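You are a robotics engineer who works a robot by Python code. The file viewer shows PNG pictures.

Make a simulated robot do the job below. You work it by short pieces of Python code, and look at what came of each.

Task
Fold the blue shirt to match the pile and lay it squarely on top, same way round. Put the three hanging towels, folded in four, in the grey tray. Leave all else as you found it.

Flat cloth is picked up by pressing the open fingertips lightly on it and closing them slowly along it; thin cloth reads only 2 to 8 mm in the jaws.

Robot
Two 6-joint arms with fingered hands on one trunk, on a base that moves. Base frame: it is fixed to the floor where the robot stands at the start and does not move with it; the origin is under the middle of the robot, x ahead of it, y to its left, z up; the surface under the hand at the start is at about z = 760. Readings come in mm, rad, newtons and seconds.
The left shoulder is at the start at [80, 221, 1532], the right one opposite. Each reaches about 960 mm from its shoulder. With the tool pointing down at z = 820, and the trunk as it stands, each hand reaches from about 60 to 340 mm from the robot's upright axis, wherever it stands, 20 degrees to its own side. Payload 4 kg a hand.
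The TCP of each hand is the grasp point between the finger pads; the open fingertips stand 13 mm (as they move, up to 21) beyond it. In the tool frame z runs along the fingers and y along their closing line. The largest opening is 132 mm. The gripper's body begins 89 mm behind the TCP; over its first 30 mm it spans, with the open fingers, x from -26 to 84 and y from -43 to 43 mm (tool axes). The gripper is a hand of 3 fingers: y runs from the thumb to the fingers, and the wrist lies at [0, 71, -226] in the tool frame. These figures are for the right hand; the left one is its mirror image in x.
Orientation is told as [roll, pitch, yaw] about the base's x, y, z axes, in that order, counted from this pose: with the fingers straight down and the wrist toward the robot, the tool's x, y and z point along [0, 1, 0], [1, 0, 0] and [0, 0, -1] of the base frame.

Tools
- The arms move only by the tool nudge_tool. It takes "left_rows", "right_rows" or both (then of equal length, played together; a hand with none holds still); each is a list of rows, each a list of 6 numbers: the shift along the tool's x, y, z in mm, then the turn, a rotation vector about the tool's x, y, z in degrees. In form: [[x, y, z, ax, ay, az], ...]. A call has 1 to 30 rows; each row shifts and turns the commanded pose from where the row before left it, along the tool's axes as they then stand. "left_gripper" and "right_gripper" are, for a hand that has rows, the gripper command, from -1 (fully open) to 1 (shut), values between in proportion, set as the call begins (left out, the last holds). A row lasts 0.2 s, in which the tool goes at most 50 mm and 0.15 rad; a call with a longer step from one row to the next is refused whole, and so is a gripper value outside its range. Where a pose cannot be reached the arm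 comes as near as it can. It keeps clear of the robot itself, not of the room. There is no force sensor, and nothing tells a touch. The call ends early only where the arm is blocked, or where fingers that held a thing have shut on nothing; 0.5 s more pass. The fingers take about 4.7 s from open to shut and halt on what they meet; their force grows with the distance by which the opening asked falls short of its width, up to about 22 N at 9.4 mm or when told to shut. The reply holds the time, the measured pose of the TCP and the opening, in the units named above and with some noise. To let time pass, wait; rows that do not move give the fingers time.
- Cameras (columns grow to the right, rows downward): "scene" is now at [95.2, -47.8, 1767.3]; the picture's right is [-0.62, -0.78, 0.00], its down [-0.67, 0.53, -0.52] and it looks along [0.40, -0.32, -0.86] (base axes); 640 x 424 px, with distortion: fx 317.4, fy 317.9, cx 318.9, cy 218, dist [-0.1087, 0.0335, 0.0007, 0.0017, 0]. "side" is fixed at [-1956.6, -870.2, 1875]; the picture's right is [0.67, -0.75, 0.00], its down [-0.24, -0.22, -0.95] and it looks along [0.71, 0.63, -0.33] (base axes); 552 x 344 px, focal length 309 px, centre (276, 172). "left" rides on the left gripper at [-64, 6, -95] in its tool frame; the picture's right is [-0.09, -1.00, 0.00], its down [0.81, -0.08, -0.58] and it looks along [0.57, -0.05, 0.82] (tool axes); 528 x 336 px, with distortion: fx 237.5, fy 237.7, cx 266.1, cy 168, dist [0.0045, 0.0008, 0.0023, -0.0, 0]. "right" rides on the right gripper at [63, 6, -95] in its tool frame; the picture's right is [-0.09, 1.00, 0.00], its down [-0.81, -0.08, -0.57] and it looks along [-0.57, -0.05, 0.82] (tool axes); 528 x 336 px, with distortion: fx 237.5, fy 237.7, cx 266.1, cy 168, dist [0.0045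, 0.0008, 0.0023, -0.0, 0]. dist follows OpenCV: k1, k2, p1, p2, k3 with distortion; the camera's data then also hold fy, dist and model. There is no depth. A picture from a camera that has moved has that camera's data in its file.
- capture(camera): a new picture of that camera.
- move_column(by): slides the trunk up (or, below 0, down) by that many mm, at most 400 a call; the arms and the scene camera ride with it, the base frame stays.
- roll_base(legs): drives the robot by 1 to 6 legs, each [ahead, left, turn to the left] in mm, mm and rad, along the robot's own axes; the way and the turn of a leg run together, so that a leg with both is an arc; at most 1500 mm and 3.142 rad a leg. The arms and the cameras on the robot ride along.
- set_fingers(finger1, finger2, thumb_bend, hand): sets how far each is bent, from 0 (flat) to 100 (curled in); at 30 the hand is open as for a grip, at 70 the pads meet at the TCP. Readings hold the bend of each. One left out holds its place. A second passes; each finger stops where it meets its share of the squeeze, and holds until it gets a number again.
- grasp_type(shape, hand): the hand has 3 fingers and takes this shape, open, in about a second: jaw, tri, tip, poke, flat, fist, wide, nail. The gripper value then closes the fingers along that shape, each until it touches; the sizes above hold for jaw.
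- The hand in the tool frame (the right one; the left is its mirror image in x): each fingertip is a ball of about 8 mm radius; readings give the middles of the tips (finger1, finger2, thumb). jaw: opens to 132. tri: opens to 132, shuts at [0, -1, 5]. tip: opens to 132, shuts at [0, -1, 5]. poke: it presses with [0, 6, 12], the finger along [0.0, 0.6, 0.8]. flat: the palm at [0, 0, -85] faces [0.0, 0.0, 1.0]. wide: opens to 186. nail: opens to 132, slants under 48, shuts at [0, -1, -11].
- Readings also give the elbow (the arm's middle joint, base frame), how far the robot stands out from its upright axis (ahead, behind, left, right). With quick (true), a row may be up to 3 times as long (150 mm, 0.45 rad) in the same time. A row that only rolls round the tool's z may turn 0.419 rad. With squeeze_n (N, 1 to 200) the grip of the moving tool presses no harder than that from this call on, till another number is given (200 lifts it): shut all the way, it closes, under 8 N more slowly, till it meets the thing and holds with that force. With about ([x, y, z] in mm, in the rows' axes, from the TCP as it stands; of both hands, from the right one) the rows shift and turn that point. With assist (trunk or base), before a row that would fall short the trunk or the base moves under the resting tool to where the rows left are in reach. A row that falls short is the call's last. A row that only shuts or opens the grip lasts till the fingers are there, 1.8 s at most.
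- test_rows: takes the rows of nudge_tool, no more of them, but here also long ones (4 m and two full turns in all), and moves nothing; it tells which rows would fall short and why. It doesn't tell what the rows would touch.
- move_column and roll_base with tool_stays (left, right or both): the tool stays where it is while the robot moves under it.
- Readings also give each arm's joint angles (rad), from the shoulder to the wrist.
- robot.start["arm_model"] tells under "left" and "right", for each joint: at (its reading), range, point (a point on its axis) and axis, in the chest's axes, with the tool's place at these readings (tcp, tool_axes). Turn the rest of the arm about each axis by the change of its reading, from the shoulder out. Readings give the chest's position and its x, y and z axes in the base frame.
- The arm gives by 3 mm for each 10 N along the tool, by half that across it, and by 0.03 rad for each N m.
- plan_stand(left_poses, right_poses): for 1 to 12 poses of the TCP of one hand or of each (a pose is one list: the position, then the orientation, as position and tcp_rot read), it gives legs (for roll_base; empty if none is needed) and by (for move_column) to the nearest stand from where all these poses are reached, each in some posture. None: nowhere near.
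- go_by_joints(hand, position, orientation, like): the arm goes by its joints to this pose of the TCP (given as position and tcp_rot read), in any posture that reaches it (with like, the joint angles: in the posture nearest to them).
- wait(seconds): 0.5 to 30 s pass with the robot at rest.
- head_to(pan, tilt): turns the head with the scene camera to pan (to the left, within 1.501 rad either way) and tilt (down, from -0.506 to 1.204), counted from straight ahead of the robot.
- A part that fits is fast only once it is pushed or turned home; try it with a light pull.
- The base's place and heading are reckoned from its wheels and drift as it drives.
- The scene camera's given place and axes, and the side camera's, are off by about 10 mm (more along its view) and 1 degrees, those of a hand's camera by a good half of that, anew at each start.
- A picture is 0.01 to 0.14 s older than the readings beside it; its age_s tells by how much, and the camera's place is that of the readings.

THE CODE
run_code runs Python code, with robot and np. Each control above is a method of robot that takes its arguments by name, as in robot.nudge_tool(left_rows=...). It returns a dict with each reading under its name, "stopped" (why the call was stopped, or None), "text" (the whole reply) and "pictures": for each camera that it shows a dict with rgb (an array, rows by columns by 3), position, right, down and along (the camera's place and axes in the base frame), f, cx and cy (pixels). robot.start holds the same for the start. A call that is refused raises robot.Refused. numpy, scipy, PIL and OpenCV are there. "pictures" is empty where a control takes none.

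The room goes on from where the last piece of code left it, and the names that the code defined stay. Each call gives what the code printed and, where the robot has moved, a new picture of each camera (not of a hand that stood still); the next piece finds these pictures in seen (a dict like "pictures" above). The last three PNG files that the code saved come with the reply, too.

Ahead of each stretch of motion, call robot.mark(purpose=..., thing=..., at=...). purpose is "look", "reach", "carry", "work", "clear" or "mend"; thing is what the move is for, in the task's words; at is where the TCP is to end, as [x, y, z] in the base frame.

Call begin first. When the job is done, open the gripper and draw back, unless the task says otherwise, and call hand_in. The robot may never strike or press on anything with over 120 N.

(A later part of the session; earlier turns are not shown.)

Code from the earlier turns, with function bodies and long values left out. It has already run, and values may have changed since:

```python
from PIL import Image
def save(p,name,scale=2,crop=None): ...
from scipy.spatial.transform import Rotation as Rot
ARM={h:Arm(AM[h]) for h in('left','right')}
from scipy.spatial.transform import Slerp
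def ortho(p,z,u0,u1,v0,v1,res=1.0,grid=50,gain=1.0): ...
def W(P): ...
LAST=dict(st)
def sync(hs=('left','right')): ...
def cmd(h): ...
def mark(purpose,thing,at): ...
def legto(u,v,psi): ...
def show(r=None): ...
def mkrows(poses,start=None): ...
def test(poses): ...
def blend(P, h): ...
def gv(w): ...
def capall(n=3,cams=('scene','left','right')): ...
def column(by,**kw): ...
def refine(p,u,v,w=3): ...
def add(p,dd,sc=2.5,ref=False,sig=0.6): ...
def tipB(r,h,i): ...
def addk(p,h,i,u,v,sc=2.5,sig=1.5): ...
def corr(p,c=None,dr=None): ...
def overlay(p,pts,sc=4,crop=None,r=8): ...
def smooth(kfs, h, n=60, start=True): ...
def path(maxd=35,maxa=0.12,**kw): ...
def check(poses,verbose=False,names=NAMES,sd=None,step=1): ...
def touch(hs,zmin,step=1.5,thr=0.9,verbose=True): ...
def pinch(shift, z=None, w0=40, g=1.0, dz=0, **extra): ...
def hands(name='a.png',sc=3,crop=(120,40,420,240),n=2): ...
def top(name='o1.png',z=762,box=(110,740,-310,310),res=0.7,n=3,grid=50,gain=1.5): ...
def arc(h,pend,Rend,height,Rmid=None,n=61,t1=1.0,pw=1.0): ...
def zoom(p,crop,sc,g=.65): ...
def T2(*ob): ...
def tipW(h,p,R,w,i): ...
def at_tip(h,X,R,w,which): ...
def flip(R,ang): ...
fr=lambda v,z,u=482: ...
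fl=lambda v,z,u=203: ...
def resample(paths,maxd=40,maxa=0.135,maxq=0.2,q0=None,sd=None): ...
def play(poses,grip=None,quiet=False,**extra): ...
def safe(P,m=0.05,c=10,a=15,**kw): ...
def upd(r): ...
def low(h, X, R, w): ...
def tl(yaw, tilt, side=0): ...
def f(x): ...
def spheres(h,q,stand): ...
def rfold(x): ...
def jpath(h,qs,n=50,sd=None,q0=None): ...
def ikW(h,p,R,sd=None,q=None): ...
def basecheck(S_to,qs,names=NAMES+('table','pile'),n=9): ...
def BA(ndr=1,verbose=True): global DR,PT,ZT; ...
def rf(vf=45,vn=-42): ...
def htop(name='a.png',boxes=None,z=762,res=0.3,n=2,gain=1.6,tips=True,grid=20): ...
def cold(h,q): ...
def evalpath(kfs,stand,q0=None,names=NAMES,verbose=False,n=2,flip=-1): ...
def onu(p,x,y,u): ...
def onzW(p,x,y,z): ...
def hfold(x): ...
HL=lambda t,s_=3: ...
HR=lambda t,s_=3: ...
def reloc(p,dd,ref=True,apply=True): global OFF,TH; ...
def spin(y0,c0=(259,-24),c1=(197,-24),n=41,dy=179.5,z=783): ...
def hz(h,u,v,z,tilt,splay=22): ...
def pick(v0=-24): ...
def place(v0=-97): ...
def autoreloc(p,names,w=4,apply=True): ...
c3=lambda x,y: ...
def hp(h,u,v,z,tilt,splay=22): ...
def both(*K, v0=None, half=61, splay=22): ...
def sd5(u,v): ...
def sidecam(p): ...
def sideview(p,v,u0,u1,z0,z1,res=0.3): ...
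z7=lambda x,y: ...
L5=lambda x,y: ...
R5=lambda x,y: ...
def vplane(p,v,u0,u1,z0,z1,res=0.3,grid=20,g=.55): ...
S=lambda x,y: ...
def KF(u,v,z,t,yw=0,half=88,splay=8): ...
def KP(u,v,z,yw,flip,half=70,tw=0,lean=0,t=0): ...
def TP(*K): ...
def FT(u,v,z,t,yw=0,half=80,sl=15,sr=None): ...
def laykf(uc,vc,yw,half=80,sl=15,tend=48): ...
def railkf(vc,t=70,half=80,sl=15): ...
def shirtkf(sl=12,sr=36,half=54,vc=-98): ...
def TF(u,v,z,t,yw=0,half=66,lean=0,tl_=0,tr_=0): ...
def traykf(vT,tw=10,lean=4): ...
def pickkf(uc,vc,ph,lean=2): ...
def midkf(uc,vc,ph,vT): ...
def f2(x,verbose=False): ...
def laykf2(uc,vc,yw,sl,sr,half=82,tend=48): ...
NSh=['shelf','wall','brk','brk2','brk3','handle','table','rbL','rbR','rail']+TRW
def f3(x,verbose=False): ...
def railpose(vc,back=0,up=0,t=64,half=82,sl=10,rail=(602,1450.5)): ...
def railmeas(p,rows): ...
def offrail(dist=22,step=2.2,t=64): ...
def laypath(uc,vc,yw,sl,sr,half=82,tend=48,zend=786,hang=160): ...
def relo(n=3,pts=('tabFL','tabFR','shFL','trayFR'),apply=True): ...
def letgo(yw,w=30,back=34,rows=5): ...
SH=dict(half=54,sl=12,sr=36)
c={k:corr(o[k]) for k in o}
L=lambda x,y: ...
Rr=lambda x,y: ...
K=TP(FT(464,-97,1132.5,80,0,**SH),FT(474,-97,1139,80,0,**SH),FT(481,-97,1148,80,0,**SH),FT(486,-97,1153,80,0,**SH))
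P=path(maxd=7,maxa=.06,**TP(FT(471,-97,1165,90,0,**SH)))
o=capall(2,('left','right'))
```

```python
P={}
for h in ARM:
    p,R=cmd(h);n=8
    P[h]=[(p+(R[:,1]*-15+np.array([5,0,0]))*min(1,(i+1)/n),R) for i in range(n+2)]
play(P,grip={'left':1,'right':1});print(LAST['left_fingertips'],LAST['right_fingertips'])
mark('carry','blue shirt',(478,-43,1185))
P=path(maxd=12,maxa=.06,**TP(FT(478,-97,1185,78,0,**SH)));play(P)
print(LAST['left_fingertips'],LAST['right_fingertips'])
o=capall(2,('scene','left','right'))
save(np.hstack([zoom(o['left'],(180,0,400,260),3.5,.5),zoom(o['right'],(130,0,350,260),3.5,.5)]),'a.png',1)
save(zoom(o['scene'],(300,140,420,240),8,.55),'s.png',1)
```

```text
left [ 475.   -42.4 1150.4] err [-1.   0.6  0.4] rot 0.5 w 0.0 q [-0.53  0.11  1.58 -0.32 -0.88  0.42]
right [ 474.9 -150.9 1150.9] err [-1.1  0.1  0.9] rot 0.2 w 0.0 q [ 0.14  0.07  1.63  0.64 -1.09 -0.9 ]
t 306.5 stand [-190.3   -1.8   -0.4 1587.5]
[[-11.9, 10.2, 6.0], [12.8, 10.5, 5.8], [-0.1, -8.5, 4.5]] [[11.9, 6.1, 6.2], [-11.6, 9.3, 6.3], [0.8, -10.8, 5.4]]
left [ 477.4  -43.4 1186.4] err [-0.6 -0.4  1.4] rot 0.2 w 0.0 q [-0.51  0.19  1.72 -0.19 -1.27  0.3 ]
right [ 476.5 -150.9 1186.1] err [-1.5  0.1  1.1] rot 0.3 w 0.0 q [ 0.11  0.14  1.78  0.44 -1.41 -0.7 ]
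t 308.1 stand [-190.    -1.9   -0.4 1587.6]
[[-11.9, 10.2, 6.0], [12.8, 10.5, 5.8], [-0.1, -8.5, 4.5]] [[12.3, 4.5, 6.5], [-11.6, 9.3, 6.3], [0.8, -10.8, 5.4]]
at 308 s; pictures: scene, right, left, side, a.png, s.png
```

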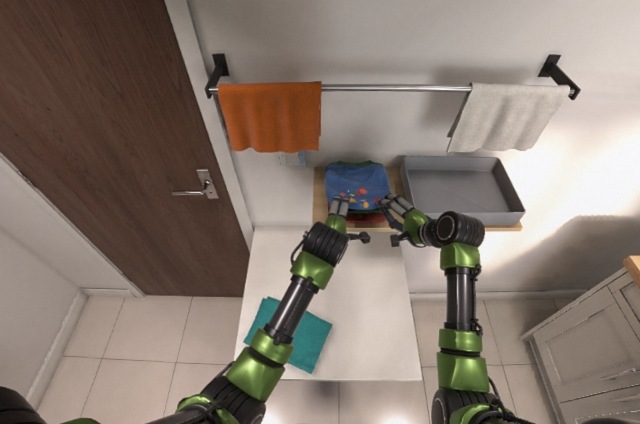

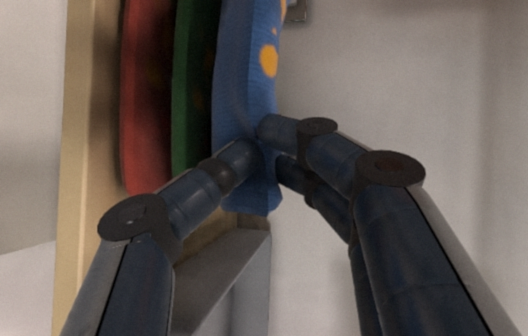

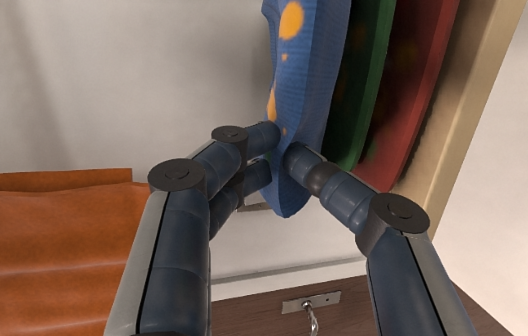

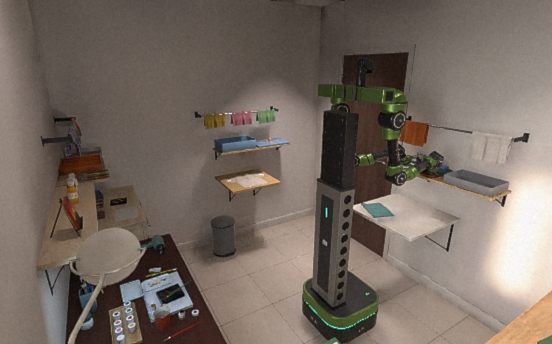

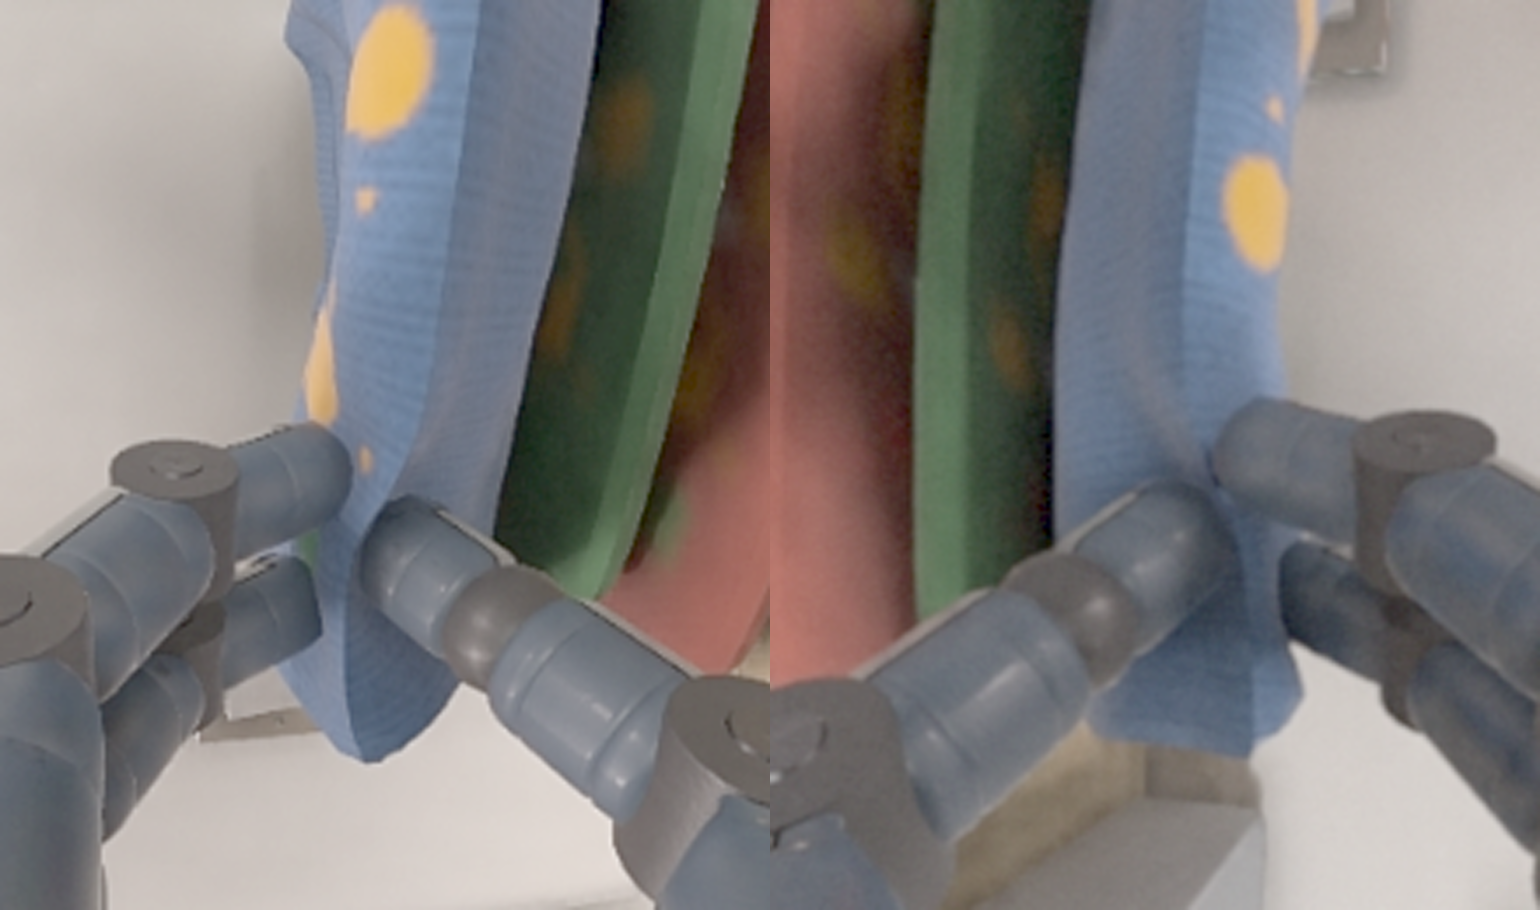

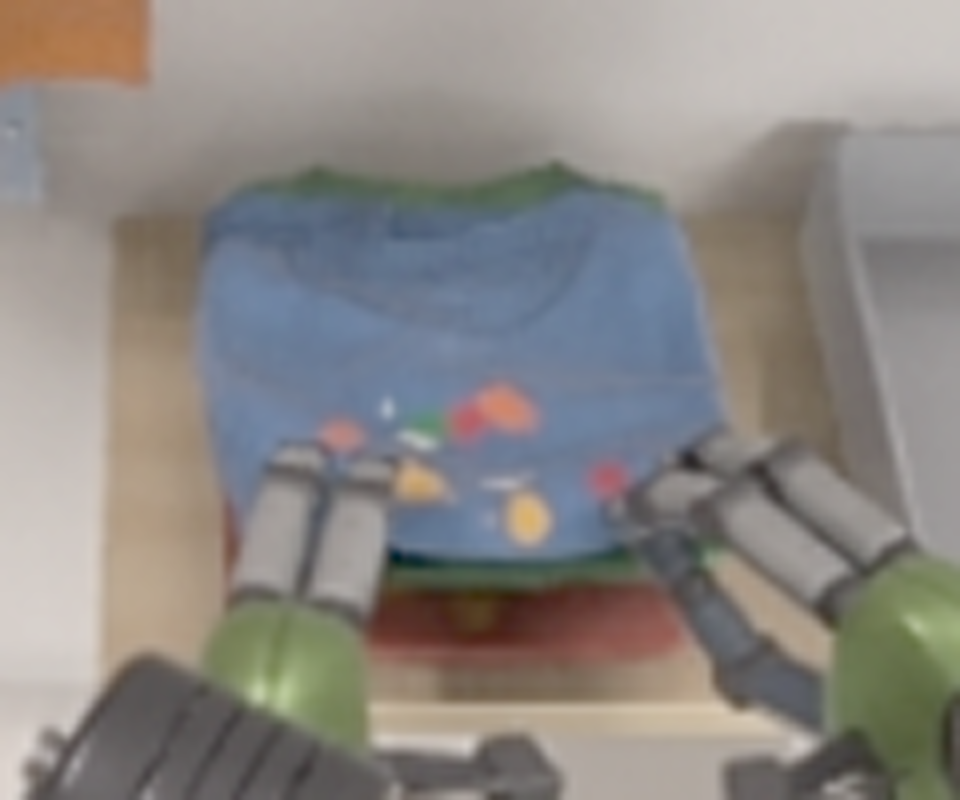

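```python
mark('reach','blue shirt (deeper grip)',(498,-151,1160))
p,R=cmd('right');R2=tl(30,72)
P={'right':[(p+np.array([-3,0,-20])*min(1,(i+1)/7),Slerp([0,1],Rot.from_matrix([R,R2]))(min(1,(i+1)/8)).as_matrix()) for i in range(8)]}
safe(P,names=NSh)
play(P,grip={'right':gv(48)})
o=capall(2,('scene','left','right'));c={k:corr(o[k]) for k in o}
save(np.hstack([zoom(o['left'],(180,0,400,260),3.5,.5),zoom(o['right'],(130,0,350,260),3.5,.5)]),'a.png',1)
save(zoom(o['scene'],(300,140,420,240),8,.55),'s.png',1)
print([W(tipB(LAST,'right',i)).round(0) for i in range(3)])
```

```text
rows 8 margin 0.57 clear 47 armarm 17 jump 0.03
left [ 477.1  -42.9 1186. ] err [-0.9  0.1  1. ] rot 0.3 w 0.0 q [-0.51  0.19  1.72 -0.19 -1.28  0.3 ]
right [ 473.8 -151.  1165.5] err [-1.2  0.   0.5] rot 0.3 w 48.2 q [ 0.06  0.13  1.8   0.3  -1.45 -0.55]
t 310.1 stand [-189.9   -1.8   -0.4 1587.5]
[array([ 481., -133., 1195.]), array([ 493., -153., 1194.]), array([ 469., -154., 1133.])]
at 310 s; pictures: scene, right, side, a.png, s.png
```

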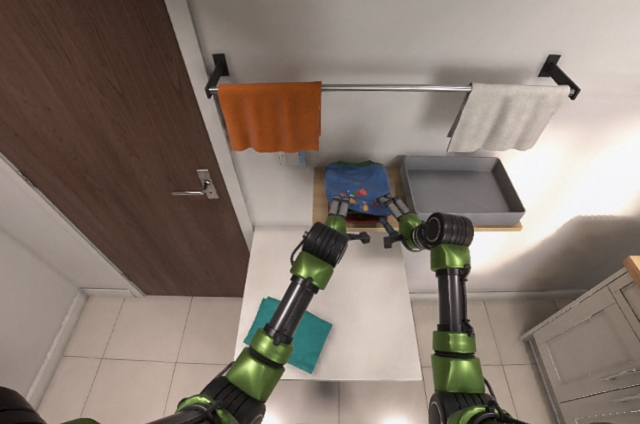

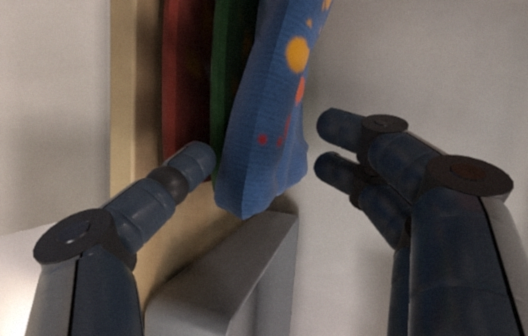

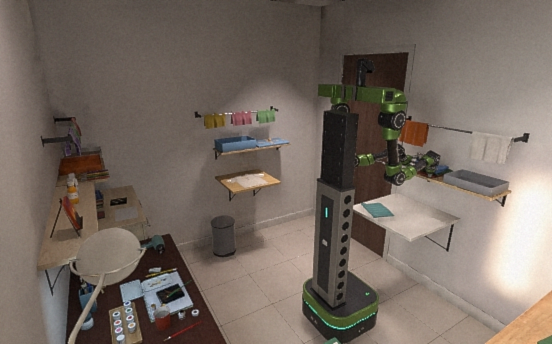

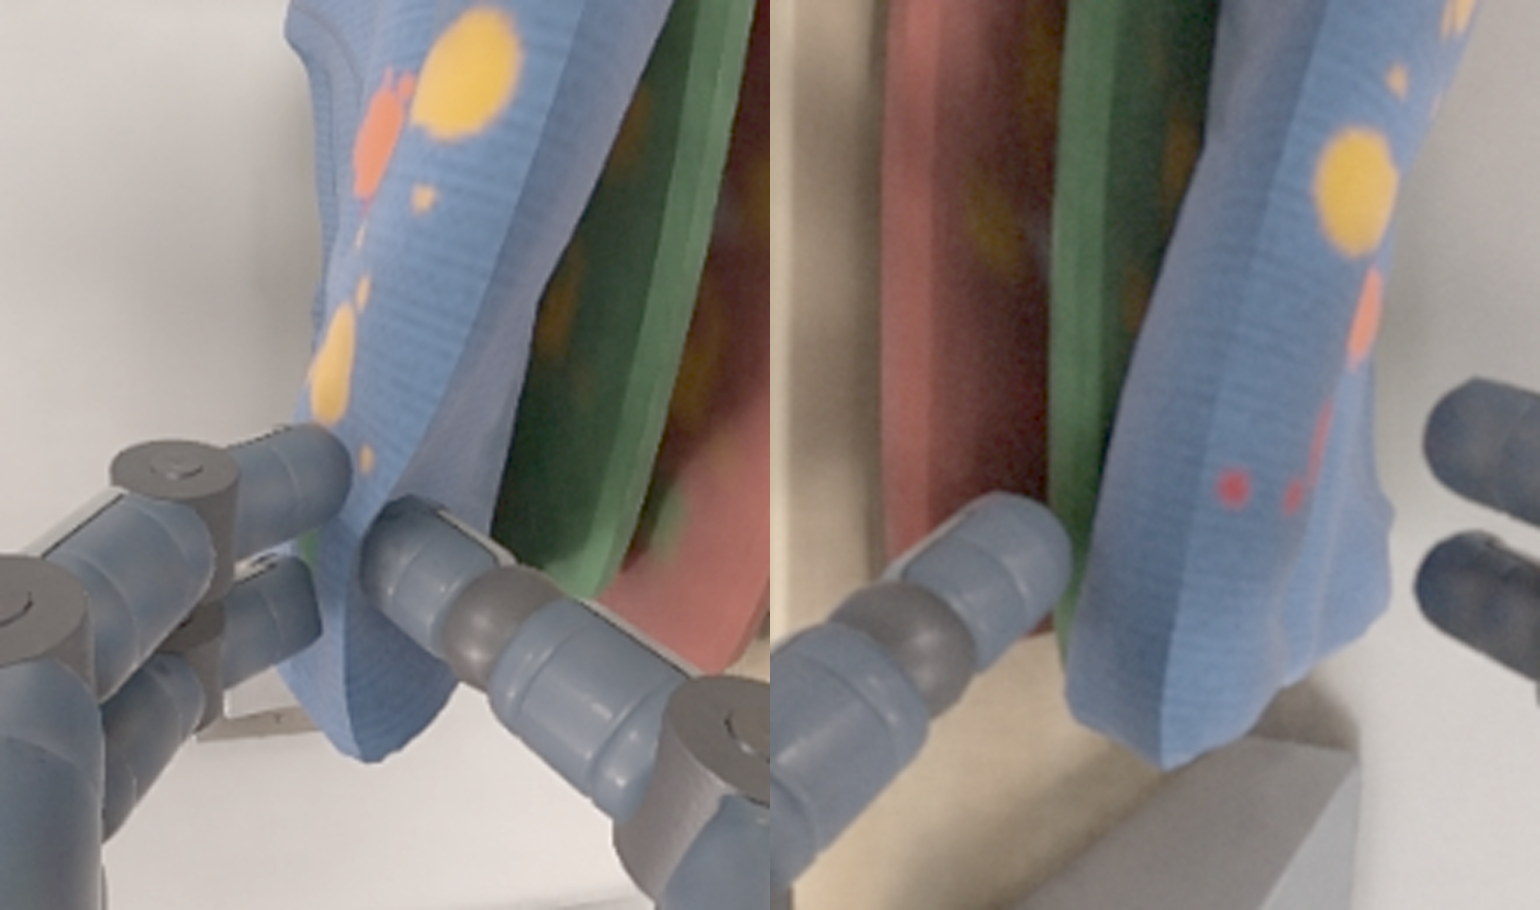

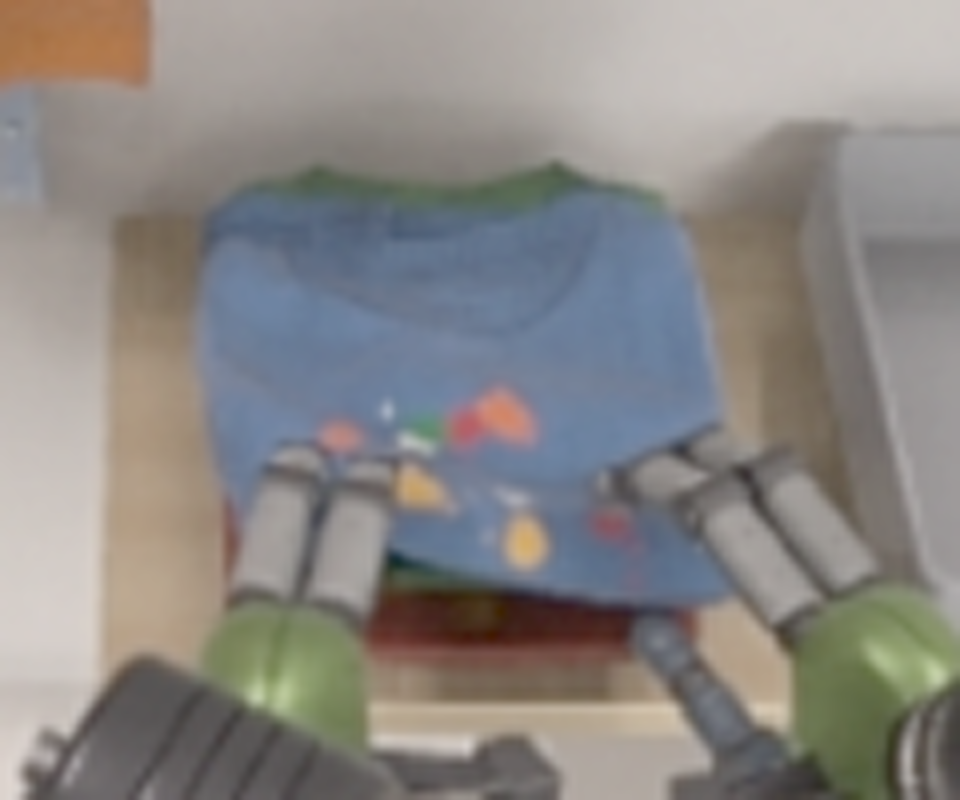

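```python
L=lambda x,y:(c['left'],180+(x+.5)/3.5-.5,(y+.5)/3.5-.5)
Rr=lambda x,y:(c['right'],130+(x-770+.5)/3.5-.5,(y+.5)/3.5-.5)
S=lambda x,y:(c['scene'],300+(x+.5)/8-.5,140+(y+.5)/8-.5)
print('yellow',T2(L(467,72),Rr(1357,190),S(526,542)),'red small',T2(Rr(1233,488),S(635,583)),'corner',T2(Rr(1165,768),S(730,597)))
print([onu(*Rr(1188,540),u).round(0) for u in(460,466,472)],[onu(*Rr(1090,560),u).round(0) for u in(485,495,505)])
```

```text
yellow (array([ 472.9, -105.9, 1178.2]), [2.0, 1.5, 1.5]) red small (array([ 466.5, -142.4, 1166.5]), [0.1, 0.1]) corner (array([ 463.9, -176.9, 1161.2]), [2.1, 2.1])
[array([ 460., -149., 1163.]), array([ 466., -149., 1161.]), array([ 472., -150., 1159.])] [array([ 485., -155., 1137.]), array([ 495., -156., 1132.]), array([ 505., -157., 1126.])]
at 310 s; pictures: none, as the robot has not moved
```

```python
R2=tl(30,70)
P=path(maxd=8,right=[((482,-151,1155),R2)]);play(P,quiet=True)
pinch({'right':3},w0=44)
P=path(maxd=12,right=[((488,-151,1182),tl(34,70))]);play(P,quiet=True)
mark('reach','blue shirt (deeper grip)',(490,-43,1160))
p,R=cmd('left');R2=tl(-14,70)
P={'left':[(p+np.array([-3,0,-20])*min(1,(i+1)/7),Slerp([0,1],Rot.from_matrix([R,R2]))(min(1,(i+1)/8)).as_matrix()) for i in range(8)]}
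safe(P,names=NSh,a=8)
play(P,grip={'left':gv(48)})
o=capall(2,('scene','left','right'));c={k:corr(o[k]) for k in o}
save(np.hstack([zoom(o['left'],(180,0,400,260),3.5,.5),zoom(o['right'],(130,0,350,260),3.5,.5)]),'a.png',1)
save(zoom(o['scene'],(300,140,420,240),8,.55),'s.png',1)
print([W(tipB(LAST,'left',i)).round(0) for i in range(3)])
```

```text
left [ 477.1  -43.  1186. ] err [-0.9 -0.   1. ] rot 0.3 w 0.0 q [-0.51  0.19  1.72 -0.19 -1.28  0.3 ]
right [ 482.  -150.4 1158.6] err [-0.8  0.1  0.8] rot 0.4 w 0.0 q [ 0.05  0.16  1.76  0.28 -1.46 -0.55]
t 315.2 stand [-189.8   -1.8   -0.4 1587.5]
right [[12.4, 7.8, 6.3], [-12.1, 8.5, 5.2], [0.0, -12.5, 5.1]] [69.0, 70.0, 69.0]
rows 8 margin 0.47 clear 50 armarm 25 jump 0.03
left [ 474.3  -42.5 1165.7] err [-0.7  0.5  0.7] rot 0.0 w 49.1 q [-0.49  0.23  1.69 -0.13 -1.41  0.24]
right [ 487.3 -151.  1182.8] err [-0.7 -0.   0.8] rot 0.2 w 0.0 q [ 0.07  0.21  1.77  0.32 -1.54 -0.61]
t 318.5 stand [-189.5   -1.8   -0.4 1587.5]
[array([ 487.,  -58., 1195.]), array([ 492.,  -35., 1194.]), array([ 467.,  -41., 1133.])]
at 319 s; pictures: scene, right, left, side, a.png, s.png
```

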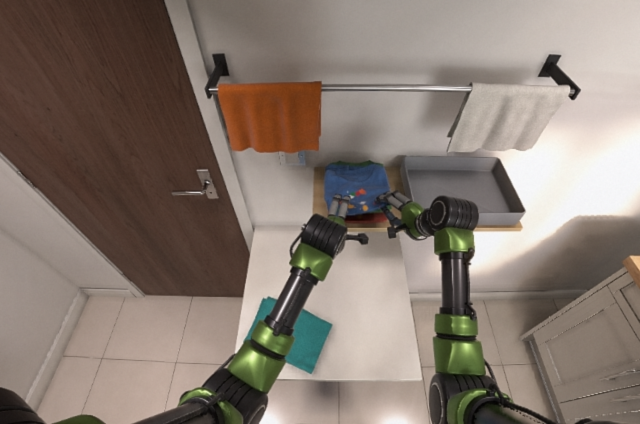

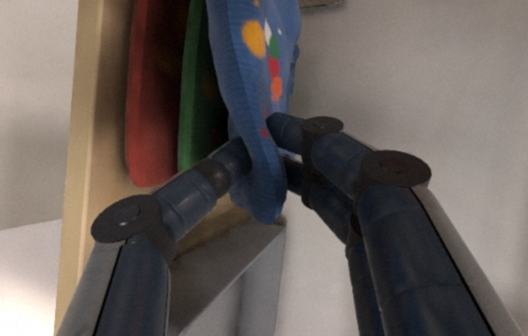

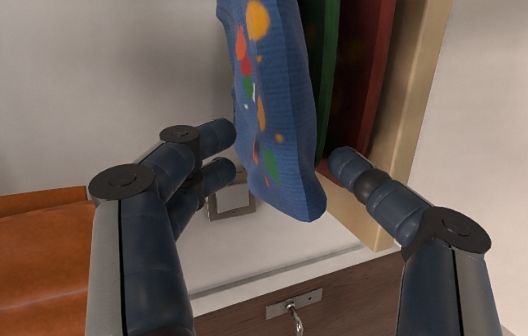

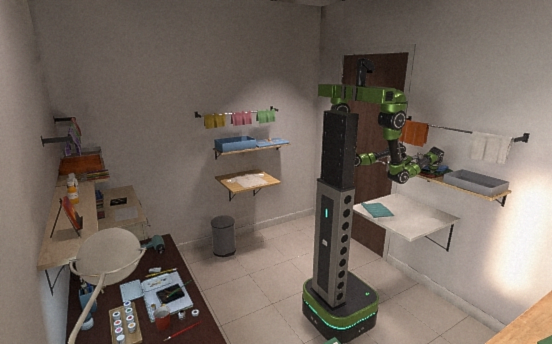

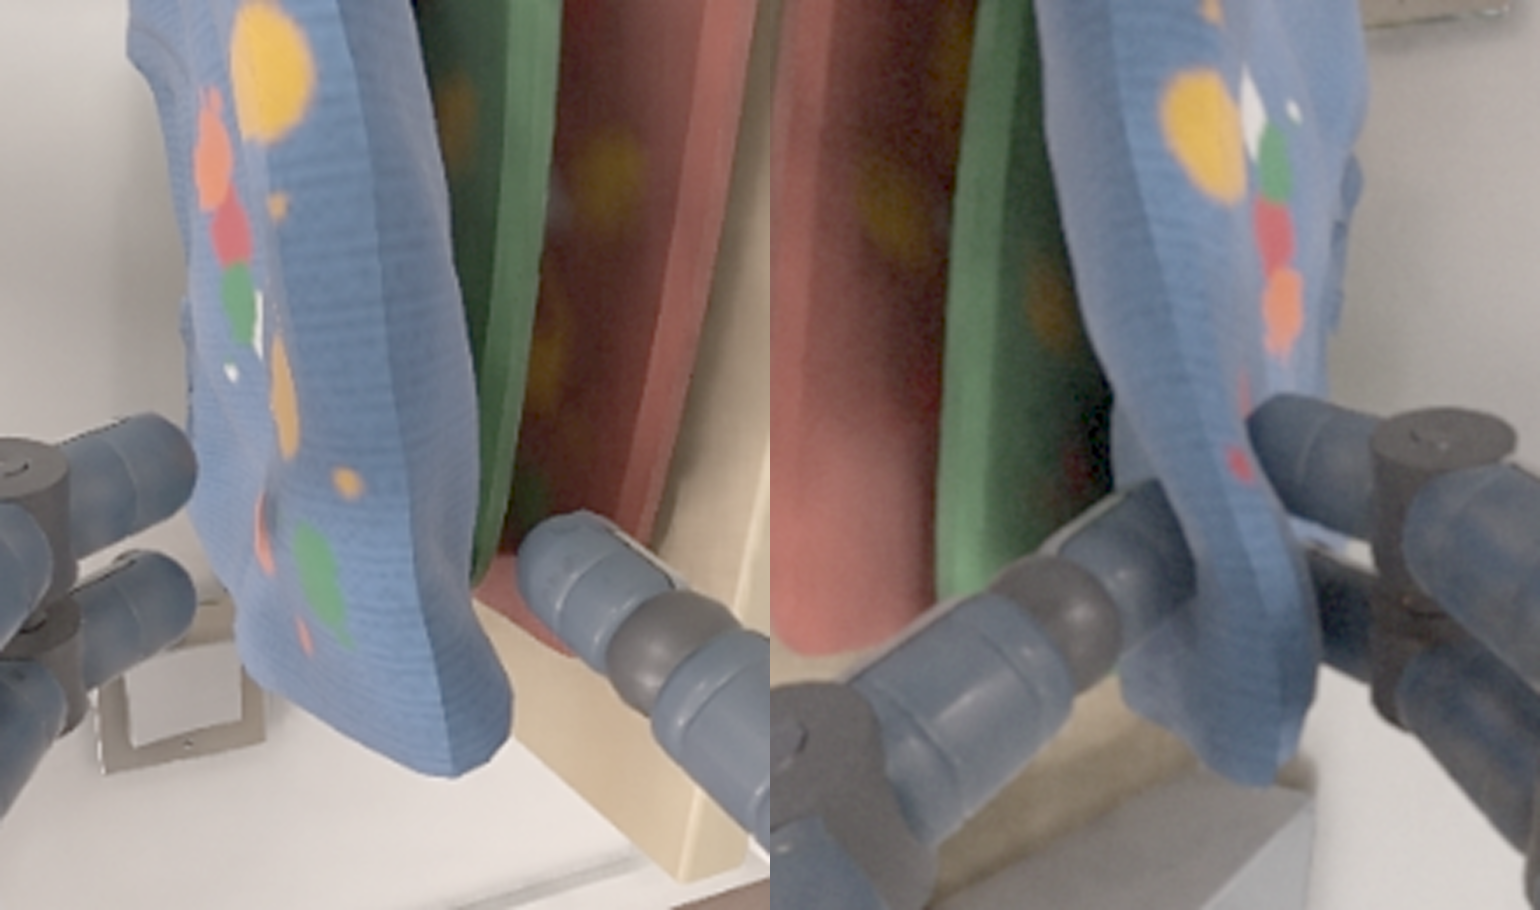

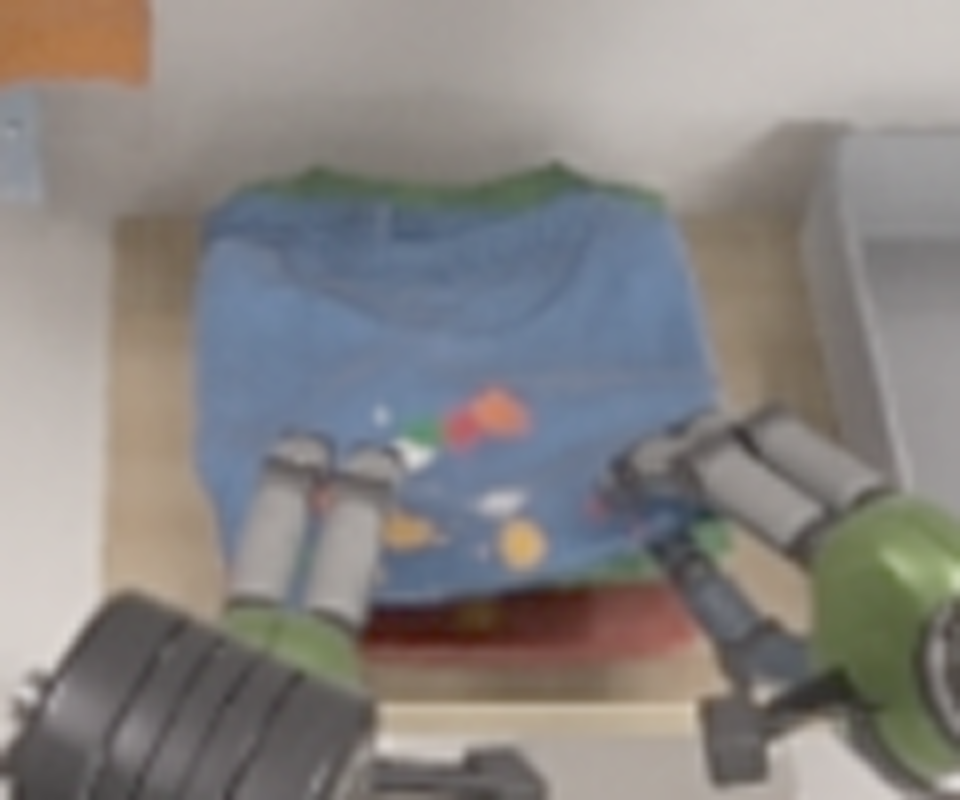

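```python
L=lambda x,y:(c['left'],180+(x+.5)/3.5-.5,(y+.5)/3.5-.5)
Rr=lambda x,y:(c['right'],130+(x-770+.5)/3.5-.5,(y+.5)/3.5-.5)
S=lambda x,y:(c['scene'],300+(x+.5)/8-.5,140+(y+.5)/8-.5)
print('yellow',T2(L(272,72),Rr(1205,135),S(521,542)),[onu(*L(422,570),u).round(0) for u in(458,464,470)])
P=path(maxd=8,left=[((481,-43,1153),tl(-14,70))]);play(P,quiet=True)
pinch({'left':5},w0=44)
SH=dict(half=54,sl=13,sr=34)
K=[FT(495,-97,1195,69,0,**SH),FT(525,-97,1262,70,0,**SH),FT(580,-97,1318,72,0,**SH),FT(625,-97,1338,74,0,**SH)]
mark('carry','blue shirt',K[-1]['left'][0])
P=path(maxd=22,**TP(*K));safe(P,names=NSh,verbose=True,step=3);print(check(P,names=['tow_o']))
play(P)
print(LAST['left_fingertips'],LAST['right_fingertips'])
o=capall(2,('scene','left','right'));c={k:corr(o[k]) for k in o}
im=np.hstack([o[h]['rgb'] for h in('left','right')]);save((255*(im/255.)**.6).astype(np.uint8),'a.png',1.8)
save(zoom(o['scene'],(280,100,440,240),6,.55),'s.png',1)
```

```text
yellow (array([ 471.8, -104.3, 1178.9]), [2.0, 1.8, 2.0]) [array([ 458.,  -48., 1163.]), array([ 464.,  -45., 1160.]), array([ 470.,  -43., 1156.])]
left [ 481.6  -42.7 1158.3] err [-1.   0.7  0.6] rot 0.1 w 0.0 q [-0.48  0.24  1.65 -0.12 -1.38  0.24]
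right [ 487.2 -151.1 1182.9] err [-0.8 -0.1  0.9] rot 0.2 w 0.0 q [ 0.07  0.21  1.77  0.32 -1.54 -0.61]
t 324.1 stand [-189.6   -1.8   -0.4 1587.5]
left [[-12.4, 10.0, 6.4], [11.9, 7.9, 6.0], [0.1, -10.8, 4.3]] [69.0, 70.0, 70.0]
l [ 489  -43 1177] [-0.5  0.3  1.6 -0.1 -1.4  0.2] m0.58 shelf 58 | r [ 491 -151 1187] [ 0.1  0.2  1.7  0.3 -1.6 -0.6] m0.45 trF 65 | aa 25
l [ 510  -43 1233] [-0.5  0.4  1.7 -0.1 -1.6  0.2] m0.46 shelf 111 | r [ 510 -151 1231] [ 0.1  0.3  1.8  0.3 -1.6 -0.6] m0.36 trF 83 | aa 24
l [ 541  -43 1283] [-0.4  0.5  1.6 -0.1 -1.6  0.2] m0.40 rail 126 | r [ 541 -151 1283] [ 0.1  0.4  1.7  0.3 -1.7 -0.5] m0.29 trF 123 | aa 25
l [ 588  -43 1322] [-0.4  0.6  1.5 -0.1 -1.6  0.1] m0.42 rail 70 | r [ 588 -151 1322] [ 0.1  0.6  1.6  0.3 -1.7 -0.5] m0.31 rail 68 | aa 26
l [ 625  -43 1338] [-0.4  0.7  1.4 -0.1 -1.5  0.1] m0.49 rail 44 | r [ 625 -151 1338] [ 0.1  0.7  1.4  0.4 -1.6 -0.6] m0.38 rail 40 | aa 27
rows 12 margin 0.29 clear 40 armarm 24 jump 0.15
rows 12 margin 0.29 clear 17 armarm 24 jump 0.08
(np.float64(0.2888754522879675), np.float64(17.46585568224473), np.float64(24.000932614352806), np.float64(0.07968642488641797))
left [ 624.5  -42.4 1338.3] err [-0.5  0.6  0.3] rot 0.4 w 0.0 q [-0.38  0.7   1.42 -0.09 -1.53  0.14]
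right [ 623.8 -150.7 1339.2] err [-1.2  0.3  1.2] rot 0.4 w 0.0 q [ 0.07  0.67  1.48  0.35 -1.65 -0.55]
t 327.3 stand [-187.5   -2.1   -0.4 1587.5]
[[-12.4, 10.0, 6.4], [11.7, 8.0, 6.8], [0.1, -10.8, 4.3]] [[12.4, 7.8, 6.3], [-11.8, 8.2, 6.8], [0.0, -12.5, 5.1]]
at 328 s; pictures: scene, right, left, side, a.png, s.png
```

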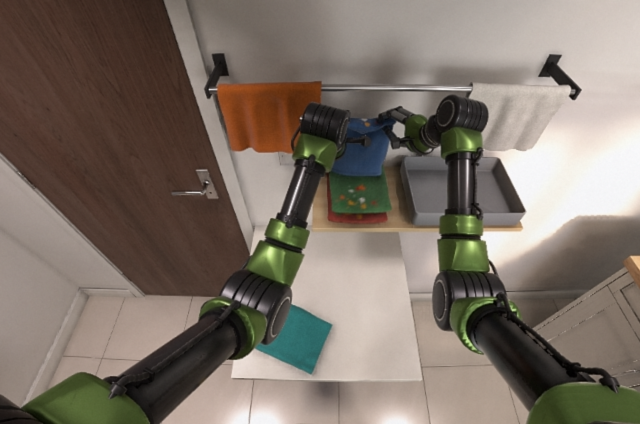

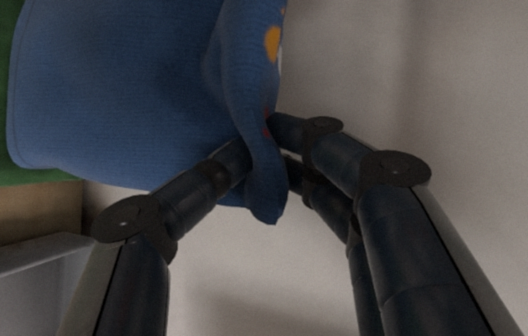

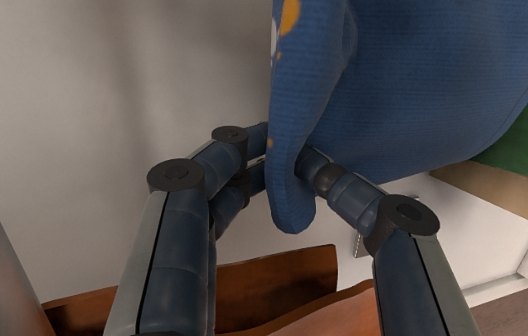

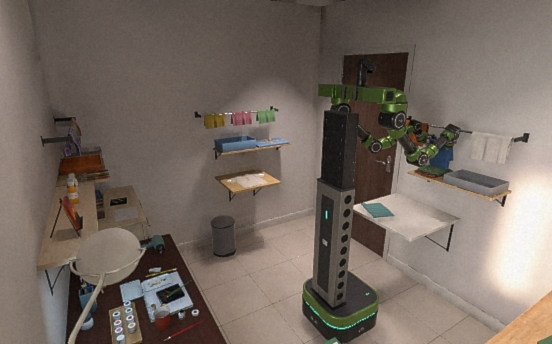

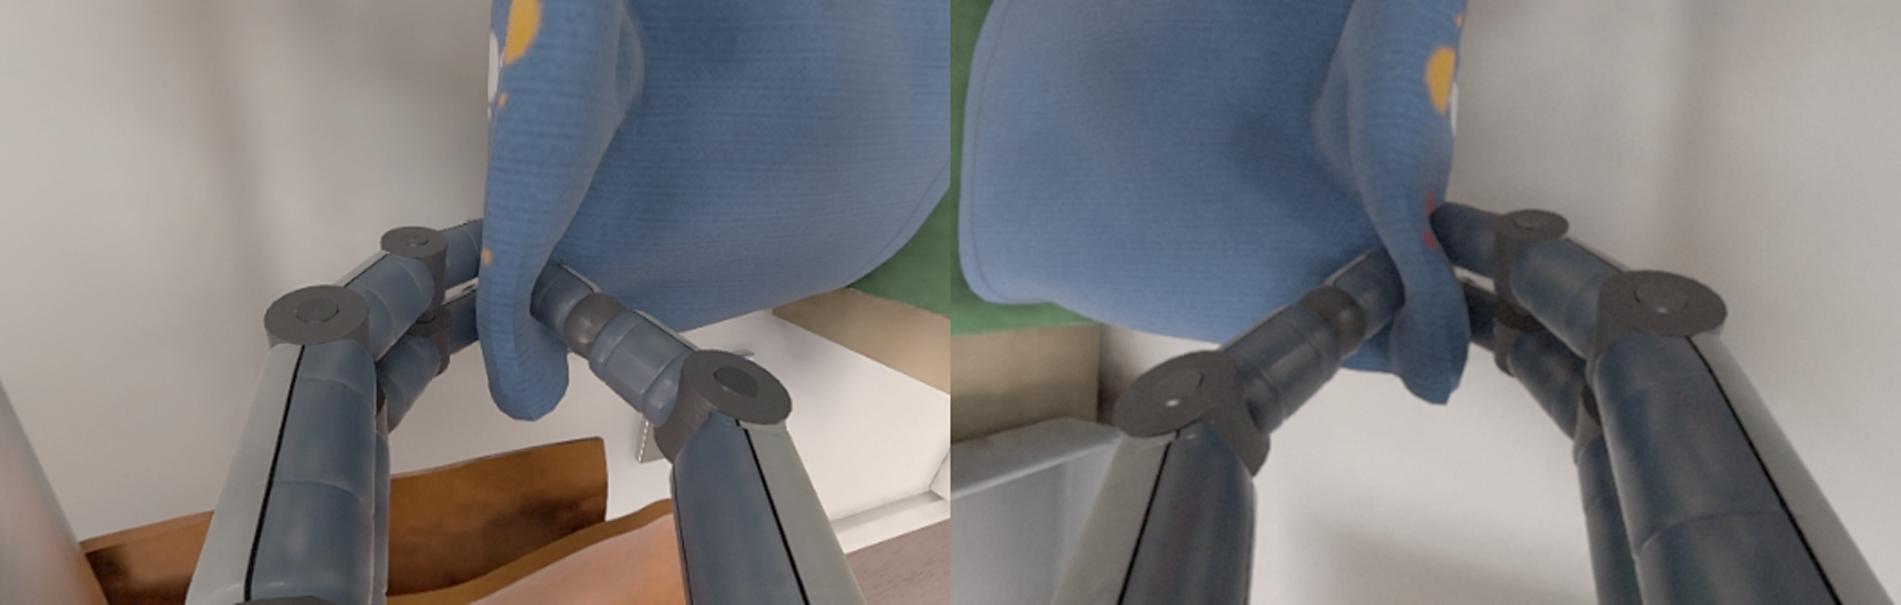

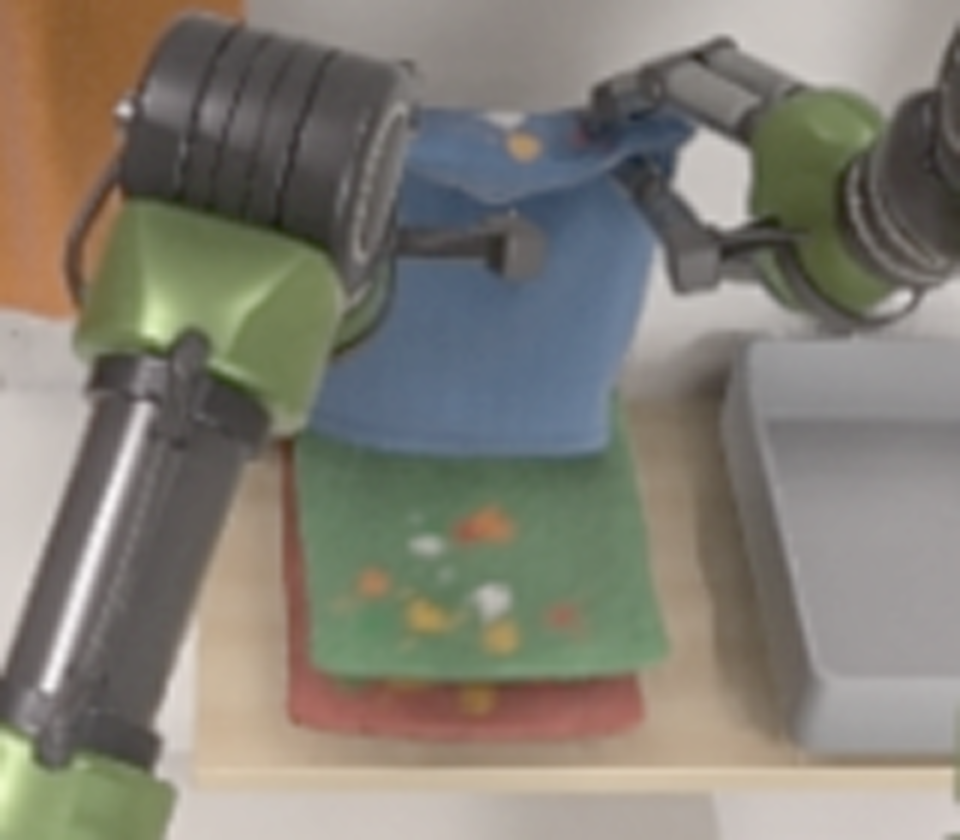

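```python
S=lambda x,y:(c['scene'],280+(x+.5)/6-.5,100+(y+.5)/6-.5)
print('hem R',T2((c['right'],17,165),S(607,452)))
print('hem L',[onu(c['left'],478,157,u).round(0) for u in(630,645,660,675)],[onu(*S(312,432),u).round(0) for u in(630,645,660,675)])
print('green FL',onzW(*S(316,668),1125).round(0),'FR',onzW(*S(667,655),1125).round(0),'mid',onzW(*S(490,680),1125).round(0))
print('red FL',onzW(*S(290,722),1100).round(0),'FR',onzW(*S(642,722),1100).round(0))
print('green far R',onzW(c['right'],78,181,1125).round(0),'far L',onzW(c['left'],472,161,1125).round(0))
Image.fromarray(ortho(c['scene'],1133,440,740,-240,60,0.4,20,1.6)).save('o1.png')
```

```text
hem R (array([ 641.9, -171.4, 1134.8]), [0.2, 0.2])
hem L [array([ 630.,  -30., 1179.]), array([ 645.,  -22., 1153.]), array([ 660.,  -15., 1127.]), array([ 675.,   -7., 1101.])] [array([ 630.,  -19., 1161.]), array([ 645.,  -19., 1147.]), array([ 660.,  -20., 1133.]), array([ 675.,  -20., 1118.])]
green FL [ 507.  -19. 1125.] FR [ 514. -187. 1125.] mid [ 499. -101. 1125.]
red FL [ 494.   -7. 1100.] FR [ 493. -176. 1100.]
green far R [ 696. -189. 1125.] far L [ 665.   -9. 1125.]
at 328 s; pictures: o1.png
```

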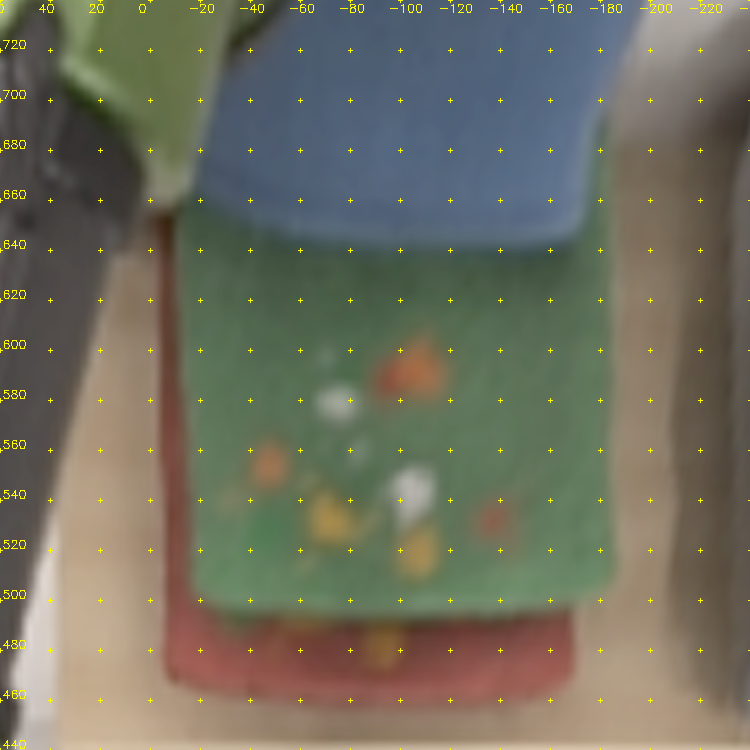

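```python
K=[FT(640,-100,1350,78,0,**SH),FT(686,-103,1350,80,0,**SH)]
mark('carry','blue shirt',(514,-49,1152))
P=path(maxd=12,**TP(*K));safe(P,names=NSh,verbose=True,step=2)
play(P)
o=capall(2,('scene','left','right'));c={k:corr(o[k]) for k in o}
im=np.hstack([o[h]['rgb'] for h in('left','right')]);save((255*(im/255.)**.6).astype(np.uint8),'a.png',1.8)
save(zoom(o['scene'],(280,100,440,240),6,.55),'s.png',1)
```

```text
l [ 631  -45 1347] [-0.4  0.7  1.4 -0.1 -1.5  0.1] m0.53 rail 36 | r [ 631 -153 1347] [ 0.1  0.7  1.4  0.4 -1.6 -0.6] m0.41 rail 32 | aa 27
l [ 652  -47 1350] [-0.4  0.7  1.3 -0.1 -1.4  0.1] m0.62 rail 29 | r [ 652 -155 1350] [ 0.1  0.7  1.3  0.4 -1.5 -0.6] m0.49 rail 27 | aa 28
l [ 675  -48 1350] [-0.4  0.8  1.2 -0.1 -1.3  0.1] m0.70 rail 28 | r [ 675 -156 1350] [ 0.1  0.8  1.2  0.4 -1.4 -0.6] m0.56 rail 25 | aa 29
l [ 686  -49 1350] [-0.3  0.8  1.1 -0.1 -1.3  0.1] m0.73 rail 29 | r [ 686 -157 1350] [ 0.1  0.8  1.2  0.4 -1.4 -0.6] m0.60 rail 18 | aa 29
rows 6 margin 0.41 clear 18 armarm 27 jump 0.12
left [ 686.   -48.7 1350. ] err [-0.   0.3  0. ] rot 0.4 w 0.0 q [-0.36  0.82  1.16 -0.09 -1.29  0.13]
right [ 684.9 -157.2 1350.9] err [-1.1 -0.2  0.9] rot 0.2 w 0.0 q [ 0.08  0.8   1.21  0.41 -1.43 -0.61]
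t 329.8 stand [-187.1   -2.1   -0.4 1587.5]
at 330 s; pictures: scene, right, left, side, a.png, s.png
```

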